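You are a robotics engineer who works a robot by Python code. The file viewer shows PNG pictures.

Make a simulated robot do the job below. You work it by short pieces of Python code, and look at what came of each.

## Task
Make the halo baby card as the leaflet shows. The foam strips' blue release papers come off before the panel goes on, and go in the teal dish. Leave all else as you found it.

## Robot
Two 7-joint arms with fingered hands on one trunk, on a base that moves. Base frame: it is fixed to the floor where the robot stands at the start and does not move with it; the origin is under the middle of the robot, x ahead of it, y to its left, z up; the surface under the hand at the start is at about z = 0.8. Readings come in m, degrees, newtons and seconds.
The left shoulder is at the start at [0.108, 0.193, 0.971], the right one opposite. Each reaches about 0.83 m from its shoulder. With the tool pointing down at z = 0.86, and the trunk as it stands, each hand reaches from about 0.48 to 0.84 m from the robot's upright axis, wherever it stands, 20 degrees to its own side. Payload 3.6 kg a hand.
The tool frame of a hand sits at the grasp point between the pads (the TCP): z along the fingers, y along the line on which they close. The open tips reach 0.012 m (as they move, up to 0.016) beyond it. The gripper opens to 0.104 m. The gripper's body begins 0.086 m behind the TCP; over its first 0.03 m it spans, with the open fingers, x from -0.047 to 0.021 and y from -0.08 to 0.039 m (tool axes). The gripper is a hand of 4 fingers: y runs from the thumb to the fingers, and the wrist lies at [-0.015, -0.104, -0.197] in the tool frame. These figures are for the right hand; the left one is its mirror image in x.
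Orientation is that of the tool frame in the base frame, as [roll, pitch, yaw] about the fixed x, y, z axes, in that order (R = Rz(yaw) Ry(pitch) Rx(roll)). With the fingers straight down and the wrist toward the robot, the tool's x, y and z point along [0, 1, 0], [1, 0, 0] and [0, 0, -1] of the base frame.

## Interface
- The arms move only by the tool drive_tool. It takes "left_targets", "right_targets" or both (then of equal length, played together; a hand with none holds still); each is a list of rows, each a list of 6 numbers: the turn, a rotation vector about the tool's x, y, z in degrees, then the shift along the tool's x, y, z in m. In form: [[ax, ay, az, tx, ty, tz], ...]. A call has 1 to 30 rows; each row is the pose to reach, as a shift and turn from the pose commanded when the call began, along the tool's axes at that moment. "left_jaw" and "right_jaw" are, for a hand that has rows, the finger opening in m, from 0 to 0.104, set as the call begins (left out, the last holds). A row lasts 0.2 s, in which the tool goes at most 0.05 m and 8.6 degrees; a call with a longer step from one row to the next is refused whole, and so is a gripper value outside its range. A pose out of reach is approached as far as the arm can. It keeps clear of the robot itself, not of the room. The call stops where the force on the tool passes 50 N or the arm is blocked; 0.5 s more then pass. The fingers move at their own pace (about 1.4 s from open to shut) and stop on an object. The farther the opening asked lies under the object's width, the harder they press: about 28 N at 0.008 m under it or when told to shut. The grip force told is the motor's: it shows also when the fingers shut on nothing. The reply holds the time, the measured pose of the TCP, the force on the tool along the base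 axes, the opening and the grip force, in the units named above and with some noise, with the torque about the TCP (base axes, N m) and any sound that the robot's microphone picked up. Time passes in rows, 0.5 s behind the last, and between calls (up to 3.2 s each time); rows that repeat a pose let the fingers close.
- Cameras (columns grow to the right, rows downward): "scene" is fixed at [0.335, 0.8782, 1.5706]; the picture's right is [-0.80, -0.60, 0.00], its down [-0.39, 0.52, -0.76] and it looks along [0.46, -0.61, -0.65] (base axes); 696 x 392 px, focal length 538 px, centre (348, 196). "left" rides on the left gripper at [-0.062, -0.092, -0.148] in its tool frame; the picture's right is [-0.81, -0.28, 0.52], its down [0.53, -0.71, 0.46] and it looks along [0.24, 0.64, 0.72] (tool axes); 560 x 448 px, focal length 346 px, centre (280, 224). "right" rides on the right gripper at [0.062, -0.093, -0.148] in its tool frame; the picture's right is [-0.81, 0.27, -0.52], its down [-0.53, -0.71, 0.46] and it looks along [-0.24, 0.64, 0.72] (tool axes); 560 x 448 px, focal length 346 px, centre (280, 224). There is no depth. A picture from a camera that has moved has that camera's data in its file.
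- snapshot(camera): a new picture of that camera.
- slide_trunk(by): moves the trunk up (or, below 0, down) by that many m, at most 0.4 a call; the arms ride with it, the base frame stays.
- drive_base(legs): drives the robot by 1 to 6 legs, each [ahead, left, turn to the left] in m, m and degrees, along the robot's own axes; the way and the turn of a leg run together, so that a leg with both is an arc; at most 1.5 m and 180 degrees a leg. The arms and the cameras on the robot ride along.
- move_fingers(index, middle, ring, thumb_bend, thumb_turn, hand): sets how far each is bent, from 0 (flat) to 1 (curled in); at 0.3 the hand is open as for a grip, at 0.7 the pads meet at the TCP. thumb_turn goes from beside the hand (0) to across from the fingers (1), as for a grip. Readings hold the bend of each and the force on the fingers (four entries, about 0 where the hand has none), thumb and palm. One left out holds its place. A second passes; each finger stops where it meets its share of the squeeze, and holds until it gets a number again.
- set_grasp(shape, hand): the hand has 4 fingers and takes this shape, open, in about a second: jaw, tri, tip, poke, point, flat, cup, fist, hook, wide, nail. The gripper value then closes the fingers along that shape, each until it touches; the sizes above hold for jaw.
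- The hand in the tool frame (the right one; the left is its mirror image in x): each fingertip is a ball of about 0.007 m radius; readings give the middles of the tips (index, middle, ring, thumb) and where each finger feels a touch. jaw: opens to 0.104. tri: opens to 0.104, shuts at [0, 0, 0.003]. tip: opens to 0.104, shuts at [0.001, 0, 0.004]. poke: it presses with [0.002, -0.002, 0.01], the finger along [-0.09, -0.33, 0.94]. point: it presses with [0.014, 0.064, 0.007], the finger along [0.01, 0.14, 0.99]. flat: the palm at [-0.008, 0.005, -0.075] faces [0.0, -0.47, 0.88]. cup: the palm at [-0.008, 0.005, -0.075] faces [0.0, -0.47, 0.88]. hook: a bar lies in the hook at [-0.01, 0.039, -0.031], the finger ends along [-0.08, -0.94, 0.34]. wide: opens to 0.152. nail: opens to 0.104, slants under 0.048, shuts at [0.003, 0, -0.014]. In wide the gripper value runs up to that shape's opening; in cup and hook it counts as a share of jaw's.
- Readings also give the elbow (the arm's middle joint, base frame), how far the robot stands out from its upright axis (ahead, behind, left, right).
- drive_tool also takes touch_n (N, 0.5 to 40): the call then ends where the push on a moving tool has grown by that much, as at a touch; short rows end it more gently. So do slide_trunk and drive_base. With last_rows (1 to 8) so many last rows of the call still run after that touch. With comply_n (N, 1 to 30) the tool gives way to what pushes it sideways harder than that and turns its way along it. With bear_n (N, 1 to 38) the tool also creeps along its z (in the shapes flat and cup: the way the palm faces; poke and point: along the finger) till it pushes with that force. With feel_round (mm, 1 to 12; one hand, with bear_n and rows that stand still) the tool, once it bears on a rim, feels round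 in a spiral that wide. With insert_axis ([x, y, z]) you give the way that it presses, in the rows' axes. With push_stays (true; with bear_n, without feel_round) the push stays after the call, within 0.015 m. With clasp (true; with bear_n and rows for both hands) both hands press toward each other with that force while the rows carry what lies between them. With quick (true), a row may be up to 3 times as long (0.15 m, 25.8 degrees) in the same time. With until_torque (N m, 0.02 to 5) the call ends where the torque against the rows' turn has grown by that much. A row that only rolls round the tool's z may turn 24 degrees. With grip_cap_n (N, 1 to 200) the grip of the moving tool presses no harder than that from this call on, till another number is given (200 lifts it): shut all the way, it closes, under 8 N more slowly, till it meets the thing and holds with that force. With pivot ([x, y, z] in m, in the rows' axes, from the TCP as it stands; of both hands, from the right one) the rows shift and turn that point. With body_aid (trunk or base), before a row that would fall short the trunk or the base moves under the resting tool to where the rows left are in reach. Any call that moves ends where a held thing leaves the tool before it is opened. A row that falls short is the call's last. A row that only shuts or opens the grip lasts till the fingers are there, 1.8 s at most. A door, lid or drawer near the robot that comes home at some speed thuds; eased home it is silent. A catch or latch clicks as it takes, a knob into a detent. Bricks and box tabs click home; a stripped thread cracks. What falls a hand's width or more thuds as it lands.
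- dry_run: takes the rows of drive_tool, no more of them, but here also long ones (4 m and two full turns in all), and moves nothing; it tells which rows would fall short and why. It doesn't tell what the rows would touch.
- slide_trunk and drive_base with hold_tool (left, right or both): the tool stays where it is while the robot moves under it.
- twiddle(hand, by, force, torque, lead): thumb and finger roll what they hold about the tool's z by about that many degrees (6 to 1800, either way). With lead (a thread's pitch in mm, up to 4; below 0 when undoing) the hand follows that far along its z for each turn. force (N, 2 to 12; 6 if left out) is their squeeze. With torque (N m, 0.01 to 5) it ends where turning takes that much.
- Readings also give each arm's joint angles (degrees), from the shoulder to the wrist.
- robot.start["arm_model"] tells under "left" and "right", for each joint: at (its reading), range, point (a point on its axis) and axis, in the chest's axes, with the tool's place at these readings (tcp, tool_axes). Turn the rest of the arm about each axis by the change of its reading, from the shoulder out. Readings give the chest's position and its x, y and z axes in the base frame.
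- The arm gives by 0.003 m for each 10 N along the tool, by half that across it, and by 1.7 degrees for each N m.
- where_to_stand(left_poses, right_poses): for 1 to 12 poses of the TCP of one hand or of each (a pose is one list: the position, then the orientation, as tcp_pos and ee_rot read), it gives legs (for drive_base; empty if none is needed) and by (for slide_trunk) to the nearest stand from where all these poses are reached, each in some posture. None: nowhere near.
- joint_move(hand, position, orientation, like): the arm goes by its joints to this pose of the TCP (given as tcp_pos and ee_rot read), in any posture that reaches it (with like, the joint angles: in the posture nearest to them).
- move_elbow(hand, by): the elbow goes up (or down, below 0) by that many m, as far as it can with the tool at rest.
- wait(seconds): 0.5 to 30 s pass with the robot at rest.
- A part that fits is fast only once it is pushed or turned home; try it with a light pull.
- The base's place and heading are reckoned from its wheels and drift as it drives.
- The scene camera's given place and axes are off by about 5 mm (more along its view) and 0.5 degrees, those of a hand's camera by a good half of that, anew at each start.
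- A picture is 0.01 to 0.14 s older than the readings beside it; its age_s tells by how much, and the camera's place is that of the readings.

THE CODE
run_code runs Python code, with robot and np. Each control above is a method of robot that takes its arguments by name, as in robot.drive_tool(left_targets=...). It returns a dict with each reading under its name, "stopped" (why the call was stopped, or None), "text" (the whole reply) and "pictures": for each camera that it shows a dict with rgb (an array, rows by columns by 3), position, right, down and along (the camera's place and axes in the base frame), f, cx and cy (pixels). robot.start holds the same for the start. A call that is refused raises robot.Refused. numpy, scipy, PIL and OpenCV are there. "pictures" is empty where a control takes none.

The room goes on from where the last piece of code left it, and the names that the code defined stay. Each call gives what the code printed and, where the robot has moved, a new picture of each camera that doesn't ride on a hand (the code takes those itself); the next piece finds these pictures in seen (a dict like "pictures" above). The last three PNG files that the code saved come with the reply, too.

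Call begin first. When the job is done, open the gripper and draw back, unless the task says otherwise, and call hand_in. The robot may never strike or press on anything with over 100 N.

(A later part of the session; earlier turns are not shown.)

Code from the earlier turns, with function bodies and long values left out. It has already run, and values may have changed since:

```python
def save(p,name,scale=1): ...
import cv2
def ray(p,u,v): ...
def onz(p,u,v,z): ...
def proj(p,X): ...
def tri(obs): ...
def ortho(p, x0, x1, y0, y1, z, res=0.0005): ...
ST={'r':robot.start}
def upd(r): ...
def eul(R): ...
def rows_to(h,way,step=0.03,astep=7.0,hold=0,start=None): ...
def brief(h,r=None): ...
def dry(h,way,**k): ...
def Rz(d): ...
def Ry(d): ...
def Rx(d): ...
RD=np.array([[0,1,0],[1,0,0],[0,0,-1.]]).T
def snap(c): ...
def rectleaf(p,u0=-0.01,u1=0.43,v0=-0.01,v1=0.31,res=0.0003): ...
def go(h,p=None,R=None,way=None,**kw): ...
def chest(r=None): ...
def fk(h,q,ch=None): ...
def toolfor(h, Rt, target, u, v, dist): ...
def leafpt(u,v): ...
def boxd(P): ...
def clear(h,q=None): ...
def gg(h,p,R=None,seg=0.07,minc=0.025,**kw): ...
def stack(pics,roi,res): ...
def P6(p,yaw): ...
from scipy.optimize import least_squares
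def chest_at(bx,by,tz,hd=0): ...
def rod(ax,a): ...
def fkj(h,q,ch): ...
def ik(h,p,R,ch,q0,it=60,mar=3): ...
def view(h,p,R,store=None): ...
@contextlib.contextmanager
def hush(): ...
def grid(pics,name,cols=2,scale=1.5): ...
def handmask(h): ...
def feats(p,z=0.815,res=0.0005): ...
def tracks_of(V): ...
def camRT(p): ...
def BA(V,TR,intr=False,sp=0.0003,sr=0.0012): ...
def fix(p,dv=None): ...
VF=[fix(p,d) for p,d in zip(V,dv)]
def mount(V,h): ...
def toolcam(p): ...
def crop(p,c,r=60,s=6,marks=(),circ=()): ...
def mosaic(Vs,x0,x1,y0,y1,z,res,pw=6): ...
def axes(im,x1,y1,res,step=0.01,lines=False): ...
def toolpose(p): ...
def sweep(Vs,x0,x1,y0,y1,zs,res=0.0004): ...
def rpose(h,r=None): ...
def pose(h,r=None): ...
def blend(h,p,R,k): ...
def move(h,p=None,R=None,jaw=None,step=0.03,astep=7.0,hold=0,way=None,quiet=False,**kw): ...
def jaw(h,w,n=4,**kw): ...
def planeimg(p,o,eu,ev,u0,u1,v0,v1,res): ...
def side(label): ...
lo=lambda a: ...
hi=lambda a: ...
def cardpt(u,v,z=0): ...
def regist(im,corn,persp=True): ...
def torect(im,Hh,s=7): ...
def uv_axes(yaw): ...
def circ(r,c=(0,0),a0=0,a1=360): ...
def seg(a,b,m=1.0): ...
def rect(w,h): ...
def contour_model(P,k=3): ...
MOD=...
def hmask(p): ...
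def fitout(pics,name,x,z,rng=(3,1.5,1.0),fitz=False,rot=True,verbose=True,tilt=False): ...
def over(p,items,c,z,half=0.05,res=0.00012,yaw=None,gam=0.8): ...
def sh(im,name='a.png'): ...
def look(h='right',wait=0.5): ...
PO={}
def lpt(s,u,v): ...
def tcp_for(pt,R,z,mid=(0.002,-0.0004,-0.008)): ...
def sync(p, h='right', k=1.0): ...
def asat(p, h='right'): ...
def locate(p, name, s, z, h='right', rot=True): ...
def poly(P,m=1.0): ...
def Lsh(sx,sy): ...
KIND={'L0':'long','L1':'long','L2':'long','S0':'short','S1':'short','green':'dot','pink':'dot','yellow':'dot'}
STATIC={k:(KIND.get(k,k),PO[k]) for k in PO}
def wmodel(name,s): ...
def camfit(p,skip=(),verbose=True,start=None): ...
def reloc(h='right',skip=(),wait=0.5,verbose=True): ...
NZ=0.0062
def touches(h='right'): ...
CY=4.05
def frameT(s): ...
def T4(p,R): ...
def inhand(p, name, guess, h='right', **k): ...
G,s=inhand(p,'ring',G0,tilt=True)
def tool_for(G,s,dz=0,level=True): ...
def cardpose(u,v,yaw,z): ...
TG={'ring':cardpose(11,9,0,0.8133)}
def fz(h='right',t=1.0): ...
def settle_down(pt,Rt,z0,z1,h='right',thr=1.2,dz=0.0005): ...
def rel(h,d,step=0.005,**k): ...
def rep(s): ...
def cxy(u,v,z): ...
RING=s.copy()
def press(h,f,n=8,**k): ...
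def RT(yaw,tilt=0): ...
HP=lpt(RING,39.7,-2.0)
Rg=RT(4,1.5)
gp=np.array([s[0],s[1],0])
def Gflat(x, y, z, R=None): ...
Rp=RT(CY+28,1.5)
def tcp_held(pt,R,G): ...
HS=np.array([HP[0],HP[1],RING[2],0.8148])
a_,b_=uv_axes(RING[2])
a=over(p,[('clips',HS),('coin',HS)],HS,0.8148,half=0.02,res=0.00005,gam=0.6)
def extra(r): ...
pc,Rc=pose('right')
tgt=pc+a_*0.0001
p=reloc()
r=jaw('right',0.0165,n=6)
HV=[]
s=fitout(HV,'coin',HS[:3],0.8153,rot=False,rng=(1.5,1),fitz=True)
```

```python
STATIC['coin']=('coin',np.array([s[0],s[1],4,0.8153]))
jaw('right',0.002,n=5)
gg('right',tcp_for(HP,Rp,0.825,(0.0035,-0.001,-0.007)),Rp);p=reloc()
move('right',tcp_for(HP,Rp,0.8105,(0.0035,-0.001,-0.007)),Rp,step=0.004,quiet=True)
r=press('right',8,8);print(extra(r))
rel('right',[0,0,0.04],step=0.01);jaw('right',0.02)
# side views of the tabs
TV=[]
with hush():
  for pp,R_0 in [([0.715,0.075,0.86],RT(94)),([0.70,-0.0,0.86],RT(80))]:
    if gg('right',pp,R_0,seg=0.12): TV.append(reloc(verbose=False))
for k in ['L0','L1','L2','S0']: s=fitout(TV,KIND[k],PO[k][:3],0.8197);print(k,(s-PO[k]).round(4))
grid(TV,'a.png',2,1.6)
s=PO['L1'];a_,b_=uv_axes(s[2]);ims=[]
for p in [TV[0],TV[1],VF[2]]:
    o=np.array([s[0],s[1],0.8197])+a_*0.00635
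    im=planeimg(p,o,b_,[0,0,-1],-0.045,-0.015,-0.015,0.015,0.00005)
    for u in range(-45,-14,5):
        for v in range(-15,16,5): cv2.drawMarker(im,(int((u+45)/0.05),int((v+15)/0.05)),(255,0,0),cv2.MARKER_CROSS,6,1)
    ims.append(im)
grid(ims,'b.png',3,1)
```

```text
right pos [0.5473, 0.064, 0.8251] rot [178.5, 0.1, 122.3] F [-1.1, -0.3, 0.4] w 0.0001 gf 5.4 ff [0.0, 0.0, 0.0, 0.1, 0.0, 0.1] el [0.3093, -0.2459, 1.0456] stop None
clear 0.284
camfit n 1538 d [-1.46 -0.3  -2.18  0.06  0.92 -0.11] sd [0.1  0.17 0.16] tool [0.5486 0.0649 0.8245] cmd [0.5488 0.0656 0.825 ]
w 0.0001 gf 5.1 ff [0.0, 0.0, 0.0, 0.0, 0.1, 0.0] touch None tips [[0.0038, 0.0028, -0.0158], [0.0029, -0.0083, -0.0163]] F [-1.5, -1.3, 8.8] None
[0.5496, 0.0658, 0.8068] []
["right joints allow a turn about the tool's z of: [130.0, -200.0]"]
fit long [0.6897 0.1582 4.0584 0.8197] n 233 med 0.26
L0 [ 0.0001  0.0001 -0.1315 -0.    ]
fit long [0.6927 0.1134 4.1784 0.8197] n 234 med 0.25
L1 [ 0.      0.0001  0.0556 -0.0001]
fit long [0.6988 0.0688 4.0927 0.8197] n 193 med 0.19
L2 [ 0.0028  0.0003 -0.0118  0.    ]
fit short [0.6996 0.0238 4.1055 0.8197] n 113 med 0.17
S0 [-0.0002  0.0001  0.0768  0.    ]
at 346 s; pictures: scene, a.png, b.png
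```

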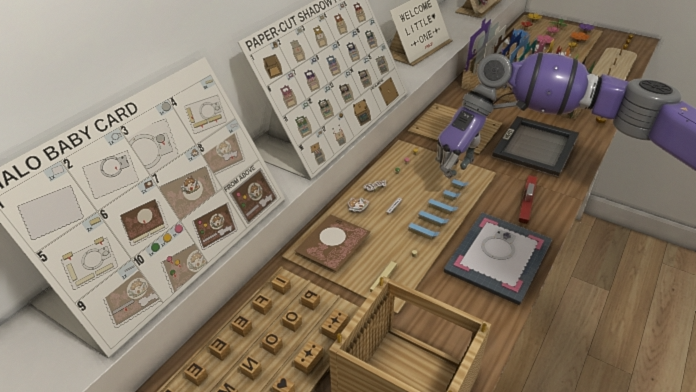

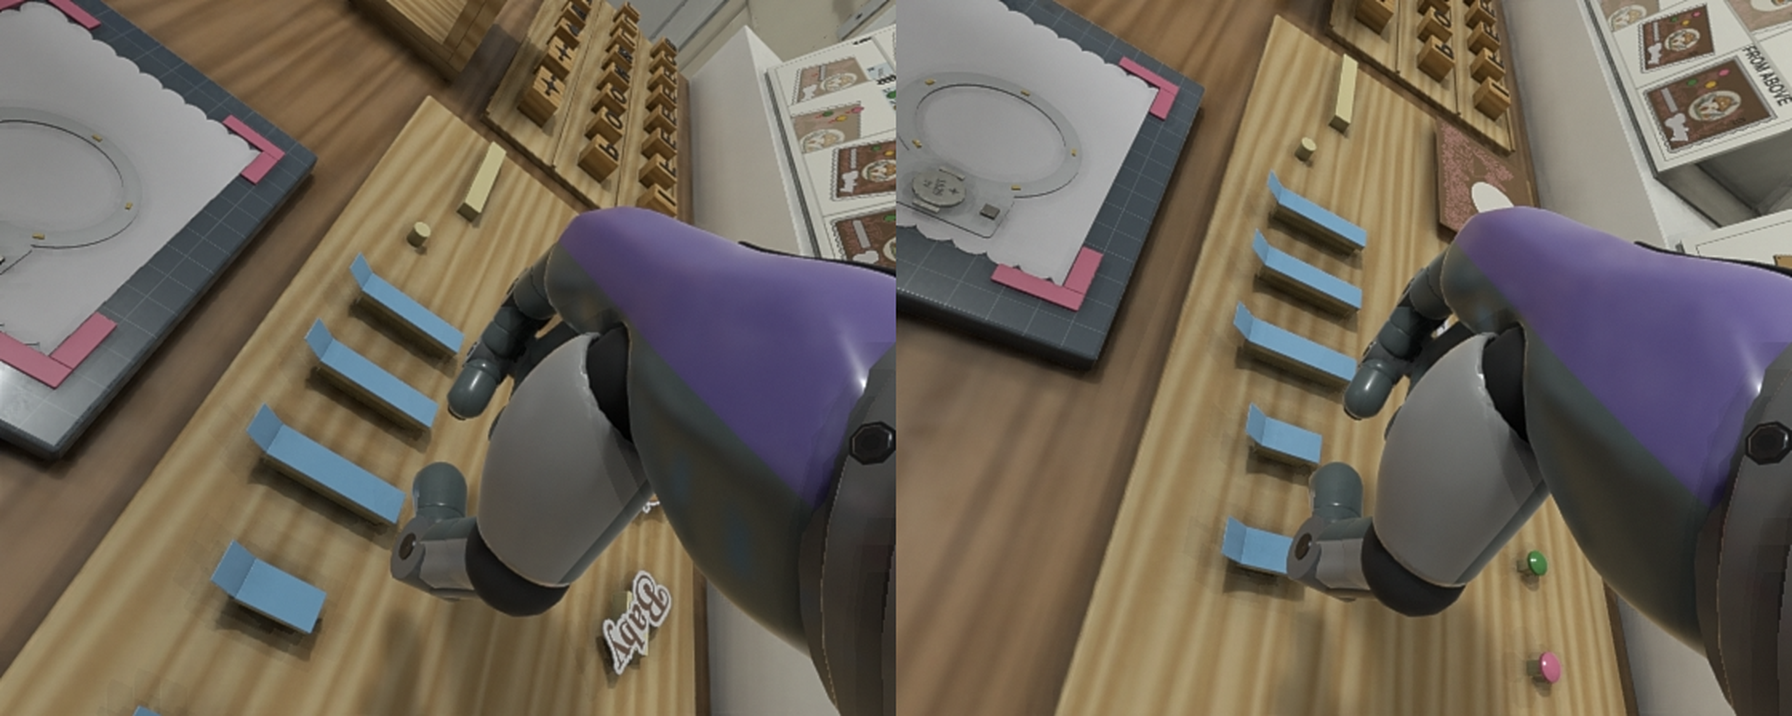

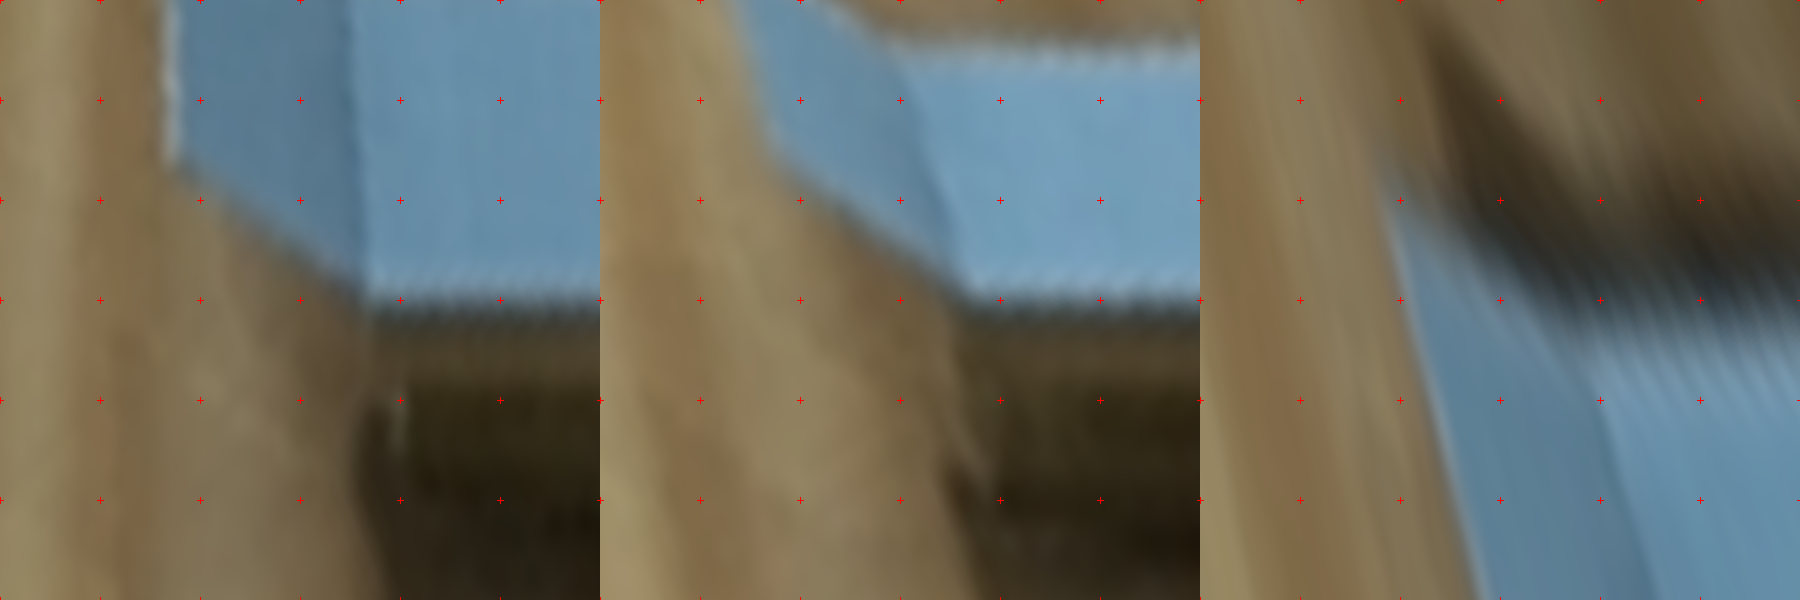

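```python
def clearq(h,q,ch):
    pp,RR,pts,_=fkj(h,q,ch)
    segs=[(pts[2],pts[3],0.06),(pts[3],pts[4],0.06),(pts[4],pts[5],0.075),(pts[5],pp-RR[:,2]*0.12-RR[:,1]*0.05,0.055)]
    return min(boxd(a+np.linspace(0,1,8)[:,None]*(b-a)).min()-r for a,b,r in segs)
print(ST['r']['left_joint angles'],ST['r']['chest position'])
pts_={'A_L':((-62,-40.5),0),'A_R':((2,-40.5),0),'B_L':((-2,-40.5),0),'B_R':((62,-40.5),0),'C_dn':((-55,-32),-90),'C_dn+':((-55,-32),90),'D_L':((-64,41),0),'E_L':((31,41),0)}
seeds=[[114.1,48.6,-30.5,115.1,65.2,-115.2,43.5],[110,70,-70,110,60,-90,60],[130,30,-90,120,50,-80,90]]
for tz in [0.1,0.2]:
    ch=chest_at(0.0693,0.2227,tz)
    for k,((u,v),y) in list(pts_.items())+[('dish',((0,0),0)),('dish',((0,0),40))]:
        pp=cardpt(u,v,4) if k!='dish' else np.array([0.474,0.674,0.84])
        o=[]
        for sd in seeds:
            q,e,pts=ik('left',pp,Rz(y+4)@RD,ch,sd,it=120);o.append('e%3d c%4d el%s'%(e*1000,1000*clearq('left',q,ch),pts[3].round(2)))
        print(tz,k,y,' | '.join(o),q.round())
```

```text
[105.3, 127.9, -44.3, 99.0, 87.5, -85.6, 31.2] [0.1412, 0.2192, 1.0723]
0.1 A_L 0 e  0 c -39 el[0.45 0.46 0.99] | e  0 c -46 el[0.45 0.46 0.98] | e  0 c   3 el[0.47 0.46 1.05] [ 120.   14.  -98.  125.   48. -100.  114.]
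0.1 A_R 0 e  0 c -15 el[0.46 0.4  1.  ] | e  0 c -23 el[0.46 0.4  0.99] | e  0 c  26 el[0.47 0.4  1.04] [ 120.    2.  -98.  113.   50. -100.  114.]
0.1 B_L 0 e  0 c -16 el[0.46 0.4  1.  ] | e  0 c -23 el[0.46 0.4  0.99] | e  0 c  25 el[0.47 0.4  1.04] [ 120.    3.  -98.  113.   50. -100.  114.]
0.1 B_R 0 e  0 c  -1 el[0.45 0.34 1.  ] | e  0 c  -5 el[0.45 0.34 1.  ] | e  0 c  35 el[0.46 0.34 1.04] [120.  -8. -97. 100.  51. -99. 112.]
0.1 C_dn -90 e  0 c -75 el[0.4  0.51 0.89] | e  0 c -39 el[0.43 0.55 0.99] | e  0 c   7 el[0.44 0.55 1.09] [ 130.   30. -107.  112.   93.  -38.   -7.]
0.1 C_dn+ 90 e 11 c 165 el[0.42 0.29 1.19] | e 11 c 165 el[0.42 0.29 1.19] | e 11 c 165 el[0.42 0.29 1.19] [ 152.  -20. -133.   82.  129.  -85.  169.]
0.1 D_L 0 e  0 c -75 el[0.43 0.47 0.93] | e  0 c -41 el[0.45 0.48 0.98] | e  0 c   6 el[0.46 0.48 1.05] [121.  17. -98. 111.  48. -89. 101.]
0.1 E_L 0 e  0 c -58 el[0.45 0.38 0.96] | e  0 c -23 el[0.46 0.39 0.99] | e  0 c  32 el[0.47 0.38 1.05] [121.  -0. -97.  94.  50. -90. 101.]
0.1 dish 0 e  0 c  55 el[0.11 0.71 1.16] | e  0 c  55 el[0.09 0.72 1.11] | e  0 c  55 el[0.08 0.72 1.07] [123. 109. -96. 122.  73. -49.  23.]
0.1 dish 40 e  0 c  21 el[0.14 0.72 1.15] | e  0 c  21 el[0.13 0.73 1.09] | e  0 c  21 el[0.12 0.73 1.07] [125. 101. -98. 130.  49. -76.  80.]
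0.2 A_L 0 e  0 c -37 el[0.38 0.47 0.97] | e  0 c -19 el[0.41 0.47 1.02] | e  0 c  30 el[0.44 0.46 1.09] [ 106.   13. -109.  115.   35.  -91.  115.]
0.2 A_R 0 e  0 c -14 el[0.4  0.41 1.  ] | e  0 c   6 el[0.42 0.41 1.03] | e  0 c  52 el[0.44 0.39 1.09] [ 106.    1. -108.  104.   39.  -91.  114.]
0.2 B_L 0 e  0 c -16 el[0.4  0.41 0.99] | e  0 c   5 el[0.42 0.41 1.03] | e  0 c  50 el[0.44 0.4  1.09] [ 106.    2. -108.  104.   39.  -91.  115.]
0.2 B_R 0 e  0 c  11 el[0.41 0.35 1.02] | e  0 c  24 el[0.42 0.35 1.03] | e  0 c  79 el[0.43 0.34 1.09] [ 105.   -9. -107.   91.   41.  -89.  112.]
0.2 C_dn -90 e  0 c -59 el[0.36 0.52 0.96] | e  0 c  -3 el[0.41 0.54 1.06] | e  0 c  31 el[0.44 0.5  1.18] [ 125.   20. -128.  102.  101.  -17.  -16.]
0.2 C_dn+ 90 e 23 c  84 el[0.43 0.32 1.09] | e 23 c  84 el[0.43 0.32 1.09] | e 23 c  84 el[0.43 0.32 1.09] [ 105.  -12. -104.   63.   78. -112.  169.]
0.2 D_L 0 e  0 c -53 el[0.38 0.47 0.98] | e  0 c  -8 el[0.42 0.48 1.04] | e  0 c  34 el[0.44 0.47 1.1 ] [ 108.   14. -107.  101.   38.  -79.  104.]
0.2 E_L 0 e  0 c -10 el[0.4  0.38 1.  ] | e  0 c  24 el[0.43 0.38 1.04] | e  0 c  67 el[0.44 0.37 1.1 ] [ 107.   -3. -105.   83.   42.  -79.  102.]
0.2 dish 0 e  0 c  55 el[0.14 0.73 1.21] | e  0 c  55 el[0.12 0.73 1.18] | e  0 c  55 el[0.11 0.73 1.16] [ 109.  100. -107.  114.   57.  -32.   36.]
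0.2 dish 40 e  0 c  21 el[0.16 0.73 1.17] | e  0 c  21 el[0.15 0.73 1.16] | e  0 c  21 el[0.15 0.73 1.16] [ 112.   93. -110.  122.   35.  -64.   94.]
at 346 s; pictures: none, as the robot has not moved
```

```python
def servo(pt,R,h='right',tol=0.0004,n=3,skip=(),verbose=False,zt=None):
    for i in range(n):
        move(h,pt,R,step=0.004,quiet=True);p=reloc(h,skip=skip,verbose=verbose);e=pose(h)[0]-pt
        if np.abs(e).max()<tol: break
    print('servo err mm',(e*1000).round(2));return p
MIDS=(0.0035,-0.0013,-0.007)
def strip_approach(k,gv):
    global Rg,gp
    s=PO[k];Rg=RT(s[2]+90,1.0);gp=lpt(s,0,gv)
    assert gg('right',tcp_for(gp,Rg,0.85,MIDS),Rg,seg=0.12)
    jaw('right',0.019)
    move('right',tcp_for(gp,Rg,0.826,MIDS),Rg,step=0.01,quiet=True);p=reloc(verbose=False)
    s2=fitout(p,KIND[k],s[:3],0.8197);print('moved',(s2-s).round(4));assert np.abs(s2-s)[[0,1]].max()<0.003
    move('right',tcp_for(gp,Rg,0.815,MIDS),Rg,step=0.004,quiet=True);p=reloc(verbose=False)
    p=servo(tcp_for(gp,Rg,0.815+0.0026-NZ,MIDS),Rg);touches()
    return p
p=strip_approach('L0',4)
grid([over(p,[('long',PO['L0'])],PO['L0'],0.8197,half=0.045,res=0.00011),crop(p,(270,280),68,6)[:819,:819] if False else cv2.resize(crop(p,(270,280),70,6),(819,819))],'a.png',2,1)
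```

```text
right pos [0.6974, 0.1624, 0.8486] rot [178.9, -0.2, -175.8] F [1.3, 0.8, -0.8] w 0.02 gf 0.1 ff [0.0, 0.0, 0.0, 0.0, 0.0, 0.1] el [0.455, -0.0632, 1.0389] stop None
clear 0.218
fit long [0.6879 0.1582 4.1342 0.8197] n 73 med 0.19
moved [-0.0016  0.     -0.0557 -0.    ]
servo err mm [ 0.78  0.41 -0.68]
w 0.0197 gf 0.1 ff [0.0, 0.1, 0.1, 0.1, 0.1, 0.0] touch None tips [[0.0028, 0.017, -0.0144], [0.002, -0.0186, -0.0148]] F [0.1, -0.5, 0.6] None
at 355 s; pictures: scene, a.png
```

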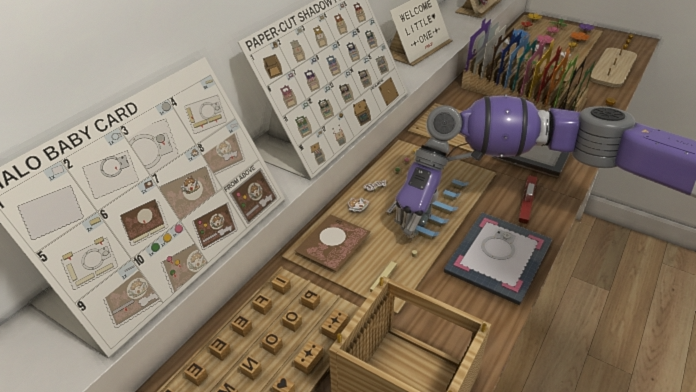

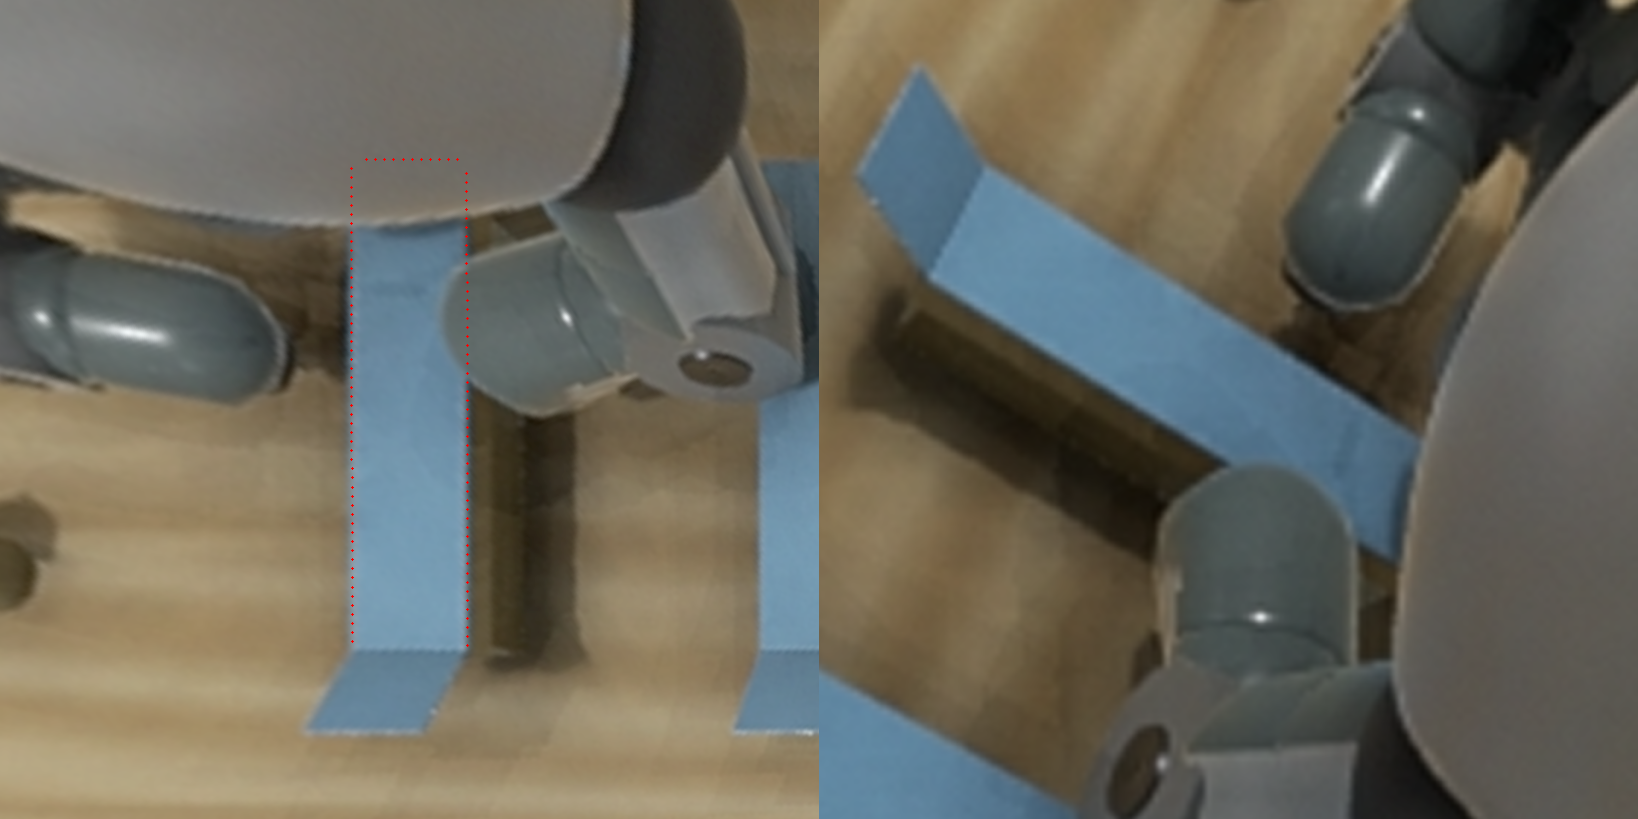

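```python
def with5(M,dz=0): return np.c_[M,np.broadcast_to(dz,len(M))]
def stripmodel(v0,v1):
    body=with5(np.vstack([seg((6.35,v0),(6.35,v1)),seg((6.35,v1),(-6.35,v1)),seg((-6.35,v1),(-6.35,v0))]))
    sd=np.vstack([seg((6.35,v0-9.8),(6.35,v0)),seg((-6.35,v0),(-6.35,v0-9.8))]);sd=with5(sd,(v0-sd[:,1])*7/9.8)
    tp=with5(seg((-6.35,v0-9.8),(6.35,v0-9.8),0.5),7)
    return np.vstack([body,sd,tp,tp])
MOD['long']=stripmodel(-26.7,27.5);MOD['short']=stripmodel(-12.5,13)
def fitout(pics,name,x,z,rng=(3,1.5,1.0),fitz=False,rot=True,verbose=True,tilt=False,tl=(0,0),stmin=0.25):
    pics=pics if isinstance(pics,list) else [pics];M=MOD[name] if isinstance(name,str) else name
    if M.shape[1]==4: M=with5(M)
    s=np.r_[np.array(x,float)[:3],z,tl]
    def world(s,Q,dz):
        T=frameT(s);return T[:3,3]+(Q[...,:1]*T[:3,0]+Q[...,1:2]*T[:3,1]+dz[...,None]*T[:3,2])/1000
    ims=[cv2.GaussianBlur(np.sqrt(p['rgb'].astype(np.float32)),(0,0),0.5) for p in pics];ms=[hmask(p) for p in pics]
    for R_ in rng:
        ts=np.arange(-R_-0.3,R_+0.31,0.1);obs=[]
        for p,im,m in zip(pics,ims,ms):
            Q=M[:,None,:2]+ts[None,:,None]*M[:,None,2:4];q=proj(p,world(s,Q,M[:,None,4])).astype(np.float32)
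            pr=cv2.remap(im,q[...,0]-0.5,q[...,1]-0.5,cv2.INTER_CUBIC);bad=cv2.remap(m,q[...,0],q[...,1],cv2.INTER_NEAREST,borderValue=255).max(1)>0
            if name in ('long','short'): pr=(pr[...,2:3]-pr[...,0:1])*0.7
            gr=np.linalg.norm(pr[:,6:]-pr[:,:-6],axis=2);k=gr.argmax(1);st=gr.max(1)
            ok=~bad&(k>0)&(k<gr.shape[1]-1)&(st>stmin)
            if ok.sum()>3: obs.append((p,M[ok],q[np.arange(len(M)),k+3][ok],np.minimum(1,st[ok]/1.0)))
        if not obs: print('no edges');return s if tilt else s[:4]
        idx=[0,1]+([2] if rot else [])+([3] if fitz else [])+([4,5] if tilt is True else [5] if tilt=='v' else [4] if tilt=='u' else []);sc=np.array([1e-3,1e-3,1,1e-3,0.01,0.01])
        def res(d):
            t=s.copy();t[idx]+=d*sc[idx];o=[]
            for p,Mm,q,w in obs:
                a=proj(p,world(t,Mm[:,:2],Mm[:,4]));tn=proj(p,world(t,Mm[:,:2]+np.c_[-Mm[:,3],Mm[:,2]]*0.1,Mm[:,4]))-a;tn/=np.linalg.norm(tn,axis=1,keepdims=True)
                o.append(((q-a)[:,0]*tn[:,1]-(q-a)[:,1]*tn[:,0])*w)
            return np.concatenate(o)
        so=least_squares(res,np.zeros(len(idx)),loss='cauchy',f_scale=0.6);s[idx]+=so.x*sc[idx]
    if verbose: print('fit',name if isinstance(name,str) else '',s.round(4) if tilt else s[:4].round(4),'n',len(so.fun),'med %.2f'%np.median(np.abs(so.fun)))
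    return s if tilt else s[:4]
def wmodel(name,s):
    M=MOD[name];M=with5(M) if M.shape[1]==4 else M;T=frameT(s)
    return T[:3,3]+(M[:,:1]*T[:3,0]+M[:,1:2]*T[:3,1]+M[:,4:5]*T[:3,2])/1000,M[:,2:3]*T[:3,0]+M[:,3:4]*T[:3,1]
def over(p,items,c,z,half=0.05,res=0.00012,yaw=None,gam=0.8):
    a,b=uv_axes(CY if yaw is None else yaw);c=np.array([c[0],c[1],z])
    im=planeimg(p,c,a,-b,-half,half,-half,half,res);im=np.clip(255*(im/255.)**gam,0,255).astype(np.uint8)
    cols=[(255,0,0),(0,255,0),(0,0,255),(255,0,255),(255,255,0)];o=np.array(p['position'])
    for i,(name,s) in enumerate(items):
        W,_=wmodel(name,s);W=o+(W-o)*((z-o[2])/(W[:,2:]-o[2]))-c
        for w in W: cv2.circle(im,(int(round((w@a+half)/res)),int(round((-w@b+half)/res))),1,cols[i%5],-1)
    return im
for k in ['L0','L1','L2','S0','S1']: s=fitout(VF,KIND[k],PO[k][:3],0.8197);print((s-PO[k]).round(4))
def strip_grab(k):
    global G
    pc,Rc=pose('right');G0=np.linalg.inv(T4(pc,Rc))@frameT(PO[k])
    jaw('right',0.0,n=8,grip_cap_n=4);touches();p=look(wait=0);a=crop(p,(255,270),80,5)
    STATIC.pop(k,None)
    rel('right',[0,0,0.02],step=0.004);touches();p=look()
    G,s=inhand(p,KIND[k],G0);print('shift in hand mm',((G-G0)[:3,3]*1000).round(1),'dyaw %.1f'%(s[2]-PO[k][2]))
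    inhand(p,KIND[k],G,tilt=True,fitz=True)
    grid([a,cv2.resize(over(asat(p),[(KIND[k],s)],s,s[3],half=0.044,res=0.00011),(800,800))],'a.png',2,1)
rel('right',[0,0,0.0005]);p=reloc()
strip_grab('L0')
```

```text
fit long [0.6895 0.158  4.1161 0.8197] n 2232 med 0.57
[-0.     -0.0001 -0.0737 -0.    ]
fit long [0.6927 0.1134 4.2133 0.8197] n 2181 med 0.44
[-0.      0.0001  0.0904 -0.0001]
fit long [0.696  0.0686 4.2516 0.8197] n 1707 med 0.36
[-0.0001  0.0002  0.1471  0.    ]
fit short [0.6989 0.0237 4.426  0.8197] n 720 med 0.34
[-0.0009 -0.      0.3973  0.    ]
fit short [ 0.7022 -0.0211  4.3619  0.8197] n 575 med 0.31
[-0.0008  0.      0.3087  0.    ]
camfit n 706 d [ 0.6   1.21 -1.17  0.72  0.06  0.13] sd [0.14 0.15 0.14] tool [0.6977 0.1604 0.8108] cmd [0.6977 0.1605 0.8112]
w 0.0077 gf 3.9 ff [4.1, 0.0, 0.0, 0.0, 4.9, 0.0] touch [[-0.0002, 0.0048, -0.0077], None, None, [-0.0013, -0.0076, -0.0079]] tips [[0.0043, 0.0106, -0.0126], [0.002, -0.0141, -0.0153]] F [0.4, -1.3, 1.3] None
w 0.0074 gf 4.5 ff [4.0, 0.0, 0.1, 0.1, 4.0, 0.1] touch [[0.0003, 0.0049, -0.008], None, None, [-0.0014, -0.0083, -0.0086]] tips [[0.0043, 0.0106, -0.0126], [0.002, -0.0141, -0.0153]] F [-0.4, -0.6, -0.8] None
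fit long [0.6894 0.1576 5.4453 0.8397] n 98 med 0.29
shift in hand mm [ 0.2 -0.5 -0. ] dyaw 1.3
fit long [0.6897 0.156  4.102  0.8421 0.0003 0.0374] n 96 med 0.18
at 360 s; pictures: scene, a.png
```

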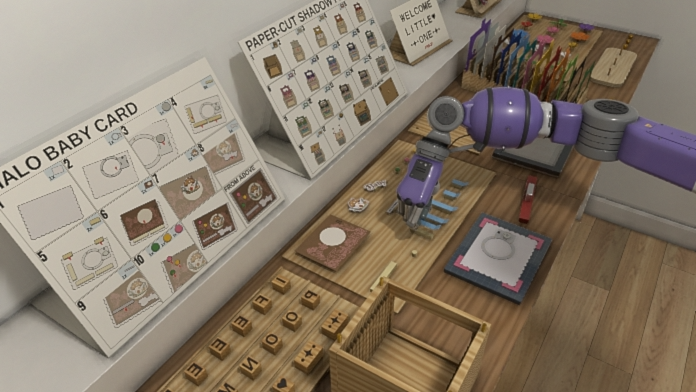

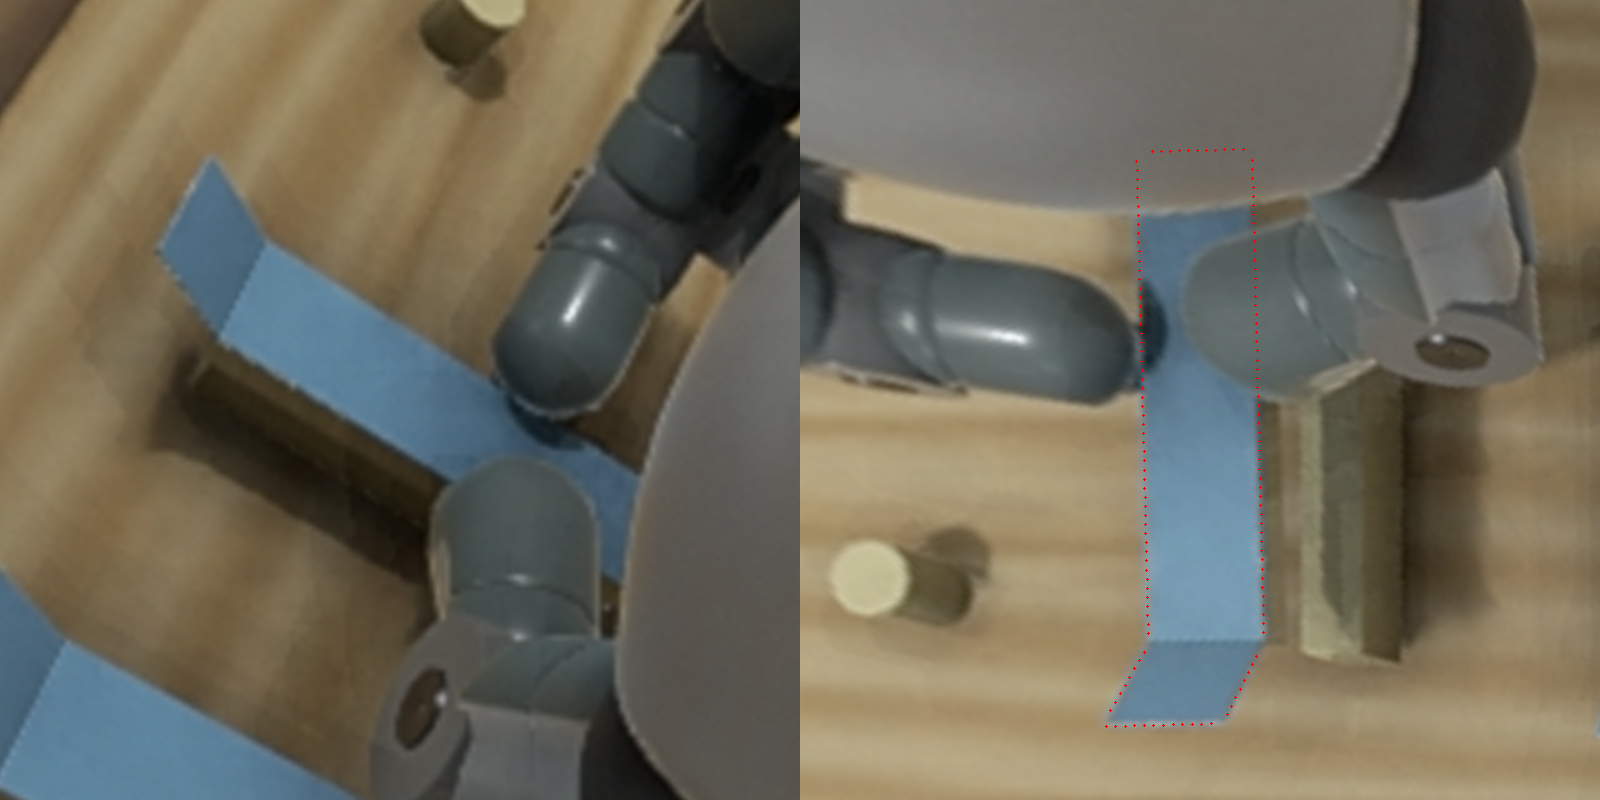

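```python
MOD['short']=stripmodel(-13.6,13)
for k in ['S0','S1']: s=fitout(VF,KIND[k],PO[k][:3],0.8197);print((s-PO[k]).round(4))
G,s=inhand(p,'long',G,tl=(0,0.018),tilt='x')
def servo(pt,R,h='right',tol=0.0005,n=4,skip=(),verbose=False):
    move(h,pt,R,step=0.004,quiet=True)
    for i in range(n):
        p=reloc(h,skip=skip,verbose=verbose);pc,Rc=pose(h);e=pc-pt
        if np.abs(e).max()<tol or i==n-1: break
        move(h,pc-0.6*e,R,quiet=True)
    print('servo err mm',(e*1000).round(2),'its',i);return p
TG['B']=cardpose(30.4,-40.5,90,0.8167);TG['A']=cardpose(-29.6,-40.5,90,0.8167);TG['C']=cardpose(-55,-0.4,0,0.8167)
TG['D']=cardpose(-45.7,41,-90,0.8167);TG['E']=cardpose(49.6,41,-90,0.8167)
def carry(t,name,via=None):
    pt,Rt=tool_for(G,TG[t],0.0);print(pt,eul(Rt))
    rel('right',[0,0,0.025],step=0.01)
    if via is not None: assert gg('right',via[0],via[1],seg=0.12,step=0.02)
    assert gg('right',pt+[0,0,0.04],Rt,seg=0.12,step=0.02)
    move('right',pt+[0,0,0.015],Rt,step=0.008,quiet=True);p=reloc();touches()
    G2,s=inhand(p,name,G);print('slip mm',((G2-G)[:3,3]*1000).round(1))
    p=servo(pt+[0,0,0.003],Rt);pc,Rc=pose('right');sG=T4(pc,Rc)@G
    G2,s=inhand(p,name,G);print(rep(s),'| target',rep(TG[t]))
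    sh(over(p,[(name,TG[t]+[0,0,0,0.003])],TG[t],TG[t][3]+0.003,half=0.05,res=0.00011));return pt,Rt
pt,Rt=carry('B','long')
```

```text
fit short [0.7001 0.0238 4.326  0.8197] n 816 med 0.32
[0.0002 0.0001 0.2974 0.    ]
fit short [ 0.7032 -0.0211  4.3625  0.8197] n 618 med 0.27
[0.0002 0.0001 0.3093 0.    ]
fit long [0.6898 0.1585 4.3178 0.8397 0.     0.018 ] n 111 med 0.35
[0.4974 0.092  0.8076] [178.5745  -0.8847 -86.0276]
right pos [0.4969, 0.0906, 0.8493] rot [178.7, -1.1, -86.1] F [0.6, -0.4, 0.2] w 0.0074 gf 3.7 ff [4.0, 0.0, 0.0, 0.0, 3.9, 0.0] el [0.4352, -0.1138, 1.0689] stop None
clear 0.197
camfit n 518 d [-0.71 -0.76 -0.84  0.78  0.82  0.4 ] sd [0.2  0.18 0.24] tool [0.4976 0.0916 0.8239] cmd [0.4972 0.0921 0.823 ]
w 0.0074 gf 4.2 ff [4.0, 0.1, 0.1, 0.0, 4.0, 0.0] touch [[-0.001, 0.005, -0.0082], None, None, [-0.0011, -0.0082, -0.0079]] tips [[0.0043, 0.0106, -0.0126], [0.002, -0.0141, -0.0153]] F [0.1, -0.2, -0.8] None
fit long [ 0.5004  0.0833 96.4604  0.833 ] n 89 med 0.17
slip mm [ 0.6 -0.9 -0. ]
servo err mm [0.64 0.43 0.39] its 3
fit long [ 0.5011  0.0841 96.6117  0.8201] n 98 med 0.15
u 30.6 v -38.6 yaw 92.6 | target u 30.4 v -40.5 yaw 90.0
at 372 s; pictures: scene, a.png
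```

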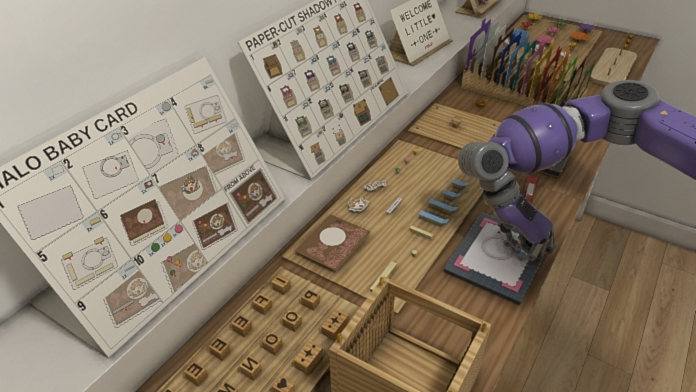

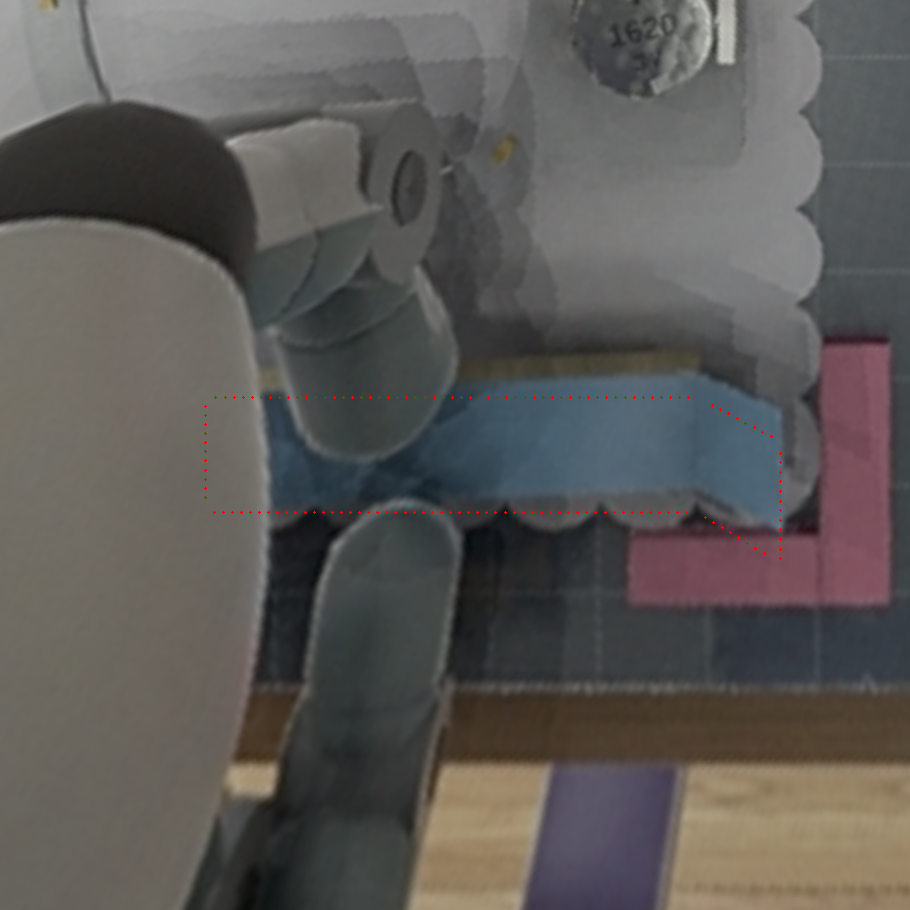

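```python
p=reloc();p2=look()
pc,Rc=pose('right');Tt=T4(pc,Rc);Gw=Tt@G;print(G[:3,3])
for fz_,tl_ in [(False,'v'),(True,'v'),(True,True),(False,True)]:
    s=fitout([asat(p),asat(p2)],'long',[0.5011,0.0841,96.6],Gw[2,3],tilt=tl_,fitz=fz_);print(rep(s),(np.linalg.inv(Tt)@frameT(s))[:3,3])
save(snap('scene'),'b.png',2)
```

```text
camfit n 558 d [-0.18 -0.84 -0.39 -0.7   0.61  0.5 ] sd [0.19 0.17 0.22] tool [0.4981 0.0924 0.811 ] cmd [0.498  0.0924 0.811 ]
[ 0.0081 -0.0011 -0.009 ]
fit long [ 0.5012  0.0838 97.2839  0.8201  0.     -0.0199] n 195 med 0.14
u 30.9 v -38.6 yaw 93.2 [ 0.0089 -0.0023 -0.009 ]
fit long [ 0.5035  0.0841 95.6578  0.8236  0.      0.0275] n 190 med 0.10
u 30.8 v -36.3 yaw 91.6 [ 0.0088 -0.0045 -0.0126]
fit long [ 0.5016  0.0841 95.892   0.8208 -0.037   0.0127] n 191 med 0.13
u 30.6 v -38.1 yaw 91.8 [ 0.0086 -0.0027 -0.0098]
fit long [ 0.5011  0.0841 96.0456  0.8201 -0.0412  0.0085] n 194 med 0.14
u 30.6 v -38.6 yaw 92.0 [ 0.0086 -0.0022 -0.009 ]
at 373 s; pictures: scene, b.png
```

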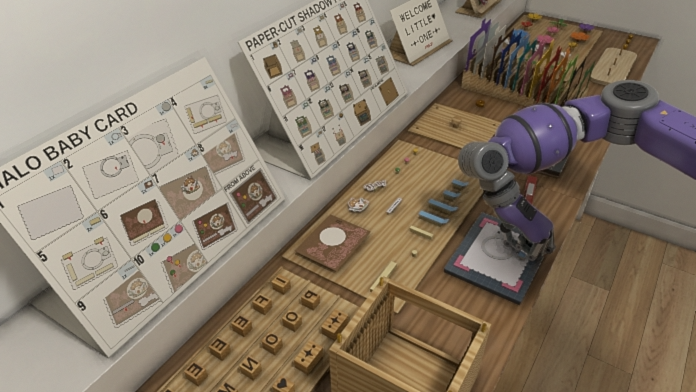

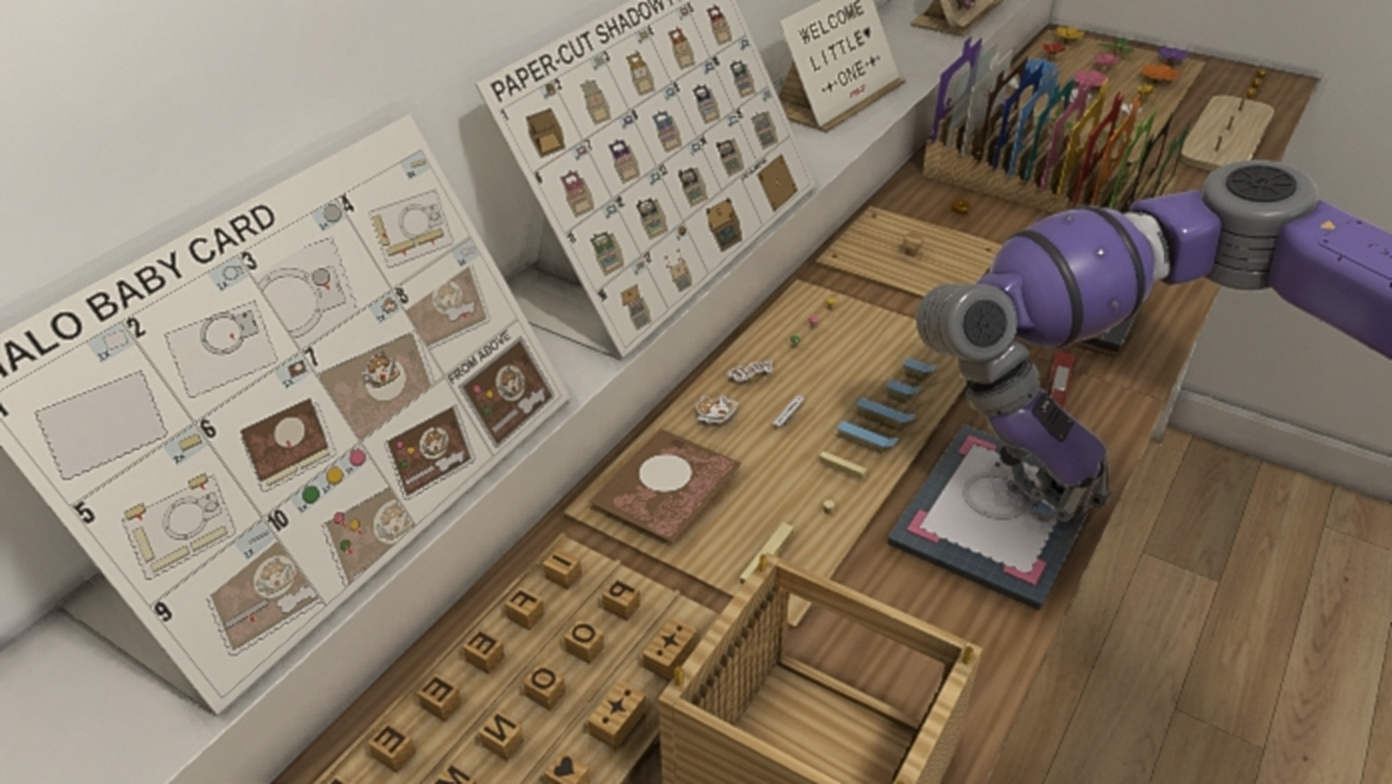

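```python
s[4]*=0.5;G=np.linalg.inv(Tt)@frameT(s)
pt,Rt=tool_for(G,TG['B'],0.0);print(pt,eul(Rt))
p=servo(pt+[0,0,0.0025],Rt);G2,s=inhand(p,'long',G,tilt=True);print(rep(s));a=over(p,[('long',TG['B']+[0,0,0,0.0025])],TG['B'],TG['B'][3]+0.0025,half=0.045,res=0.00011)
def lay(pt,Rt,f=6):
    pc,_=pose('right');z=pc[2]
    while z>pt[2]-0.0012:
        z-=0.0008;r=move('right',[pc[0],pc[1],z],Rt,quiet=True);print('z %.4f'%z,r['right_force'],r['right_finger forces'],extra(r)[1:])
        if r['right_force'][2]>2.5: break
    p=reloc();return p
p=lay(pt,Rt);G2,s=inhand(p,'long',G,tilt=True);print(rep(s))
grid([a,over(p,[('long',TG['B'])],TG['B'],TG['B'][3],half=0.045,res=0.00011)],'a.png',2,1)
```

```text
[0.4967 0.0925 0.8075] [179.6272  -1.1576 -88.1026]
servo err mm [-0.28  0.14 -0.43] its 0
fit long [ 0.499   0.0841 94.4559  0.8188 -0.0399 -0.0167] n 95 med 0.14
u 30.5 v -40.8 yaw 90.4
z 0.8088 [-0.1, -0.3, 0.3] [4.0, 0.0, 0.0, 0.1, 4.0, 0.1] []
z 0.8080 [-0.9, -0.4, 0.0] [4.1, 0.0, 0.0, 0.1, 4.0, 0.0] []
z 0.8072 [0.0, -0.6, 3.1] [5.1, 0.0, 0.0, 0.0, 5.2, 0.1] []
camfit n 523 d [-0.66 -0.51 -0.32 -0.13 -0.4   1.09] sd [0.19 0.16 0.22] tool [0.4963 0.0927 0.808 ] cmd [0.4964 0.0926 0.8072]
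fit long [ 0.4986  0.0843 94.5277  0.8172 -0.0248 -0.0564] n 97 med 0.14
u 30.3 v -41.1 yaw 90.5
at 376 s; pictures: scene, a.png
```

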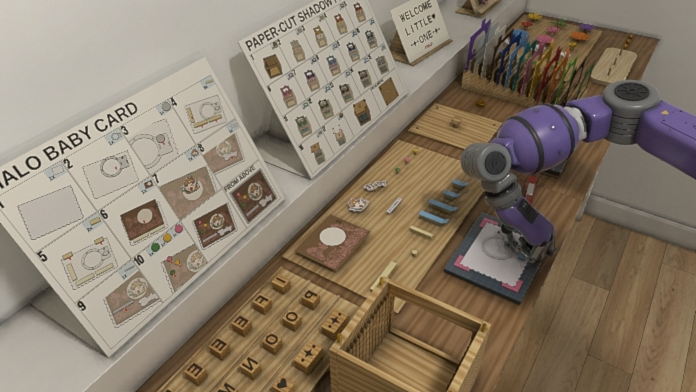

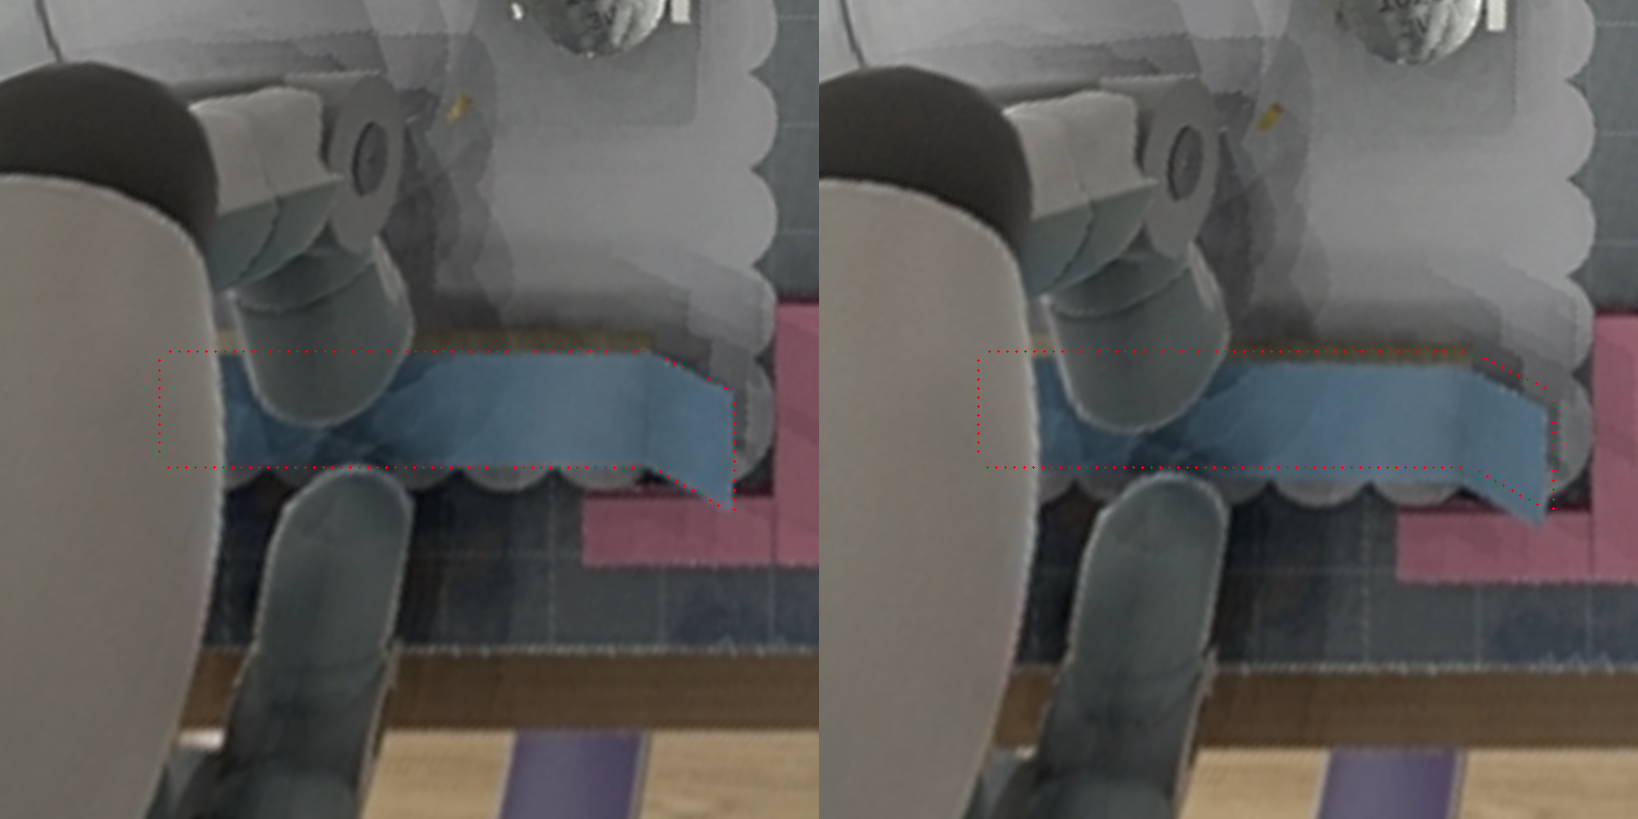

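```python
PL={}
def finish_strip(t,name):
    r=press('right',6,6);print(extra(r)[1:])
    rel('right',[0,0,0.0012]);r=jaw('right',0.017,n=5);touches()
    rel('right',[0,0,0.02],step=0.005)
    pc,Rc=pose('right');rel('right',-Rc[:,0]*0.03+[0,0,0.005],step=0.01)
    p=reloc(verbose=False);s=fitout(p,name,TG[t][:3],0.8167);print(rep(s),'| target',rep(TG[t]));PL[t]=s;STATIC[t]=(name,s)
    sh(over(p,[(name,TG[t])],TG[t],0.8167,half=0.06,res=0.00013),'b.png')
finish_strip('B','long')
```

```text
w 0.0085 gf 4.4 ff [6.5, 0.0, 0.0, 0.0, 6.1, 0.1] touch [[0.0012, 0.0055, -0.0096], None, None, [-0.0002, -0.0078, -0.0088]] tips [[0.0042, 0.0099, -0.0138], [0.0035, -0.0133, -0.0159]] F [0.2, 0.9, 5.8] None
[0.4963, 0.0932, 0.8068] []
[]
w 0.017 gf 0.0 ff [0.0, 0.0, 0.0, 0.0, 0.0, 0.0] touch None tips [[0.0024, 0.0155, -0.0144], [0.0029, -0.0166, -0.0144]] F [0.0, -0.2, 0.8] None
fit long [ 0.4984  0.0847 93.1156  0.8167] n 154 med 0.15
u 29.8 v -41.3 yaw 89.1 | target u 30.4 v -40.5 yaw 90.0
at 383 s; pictures: scene, b.png
```

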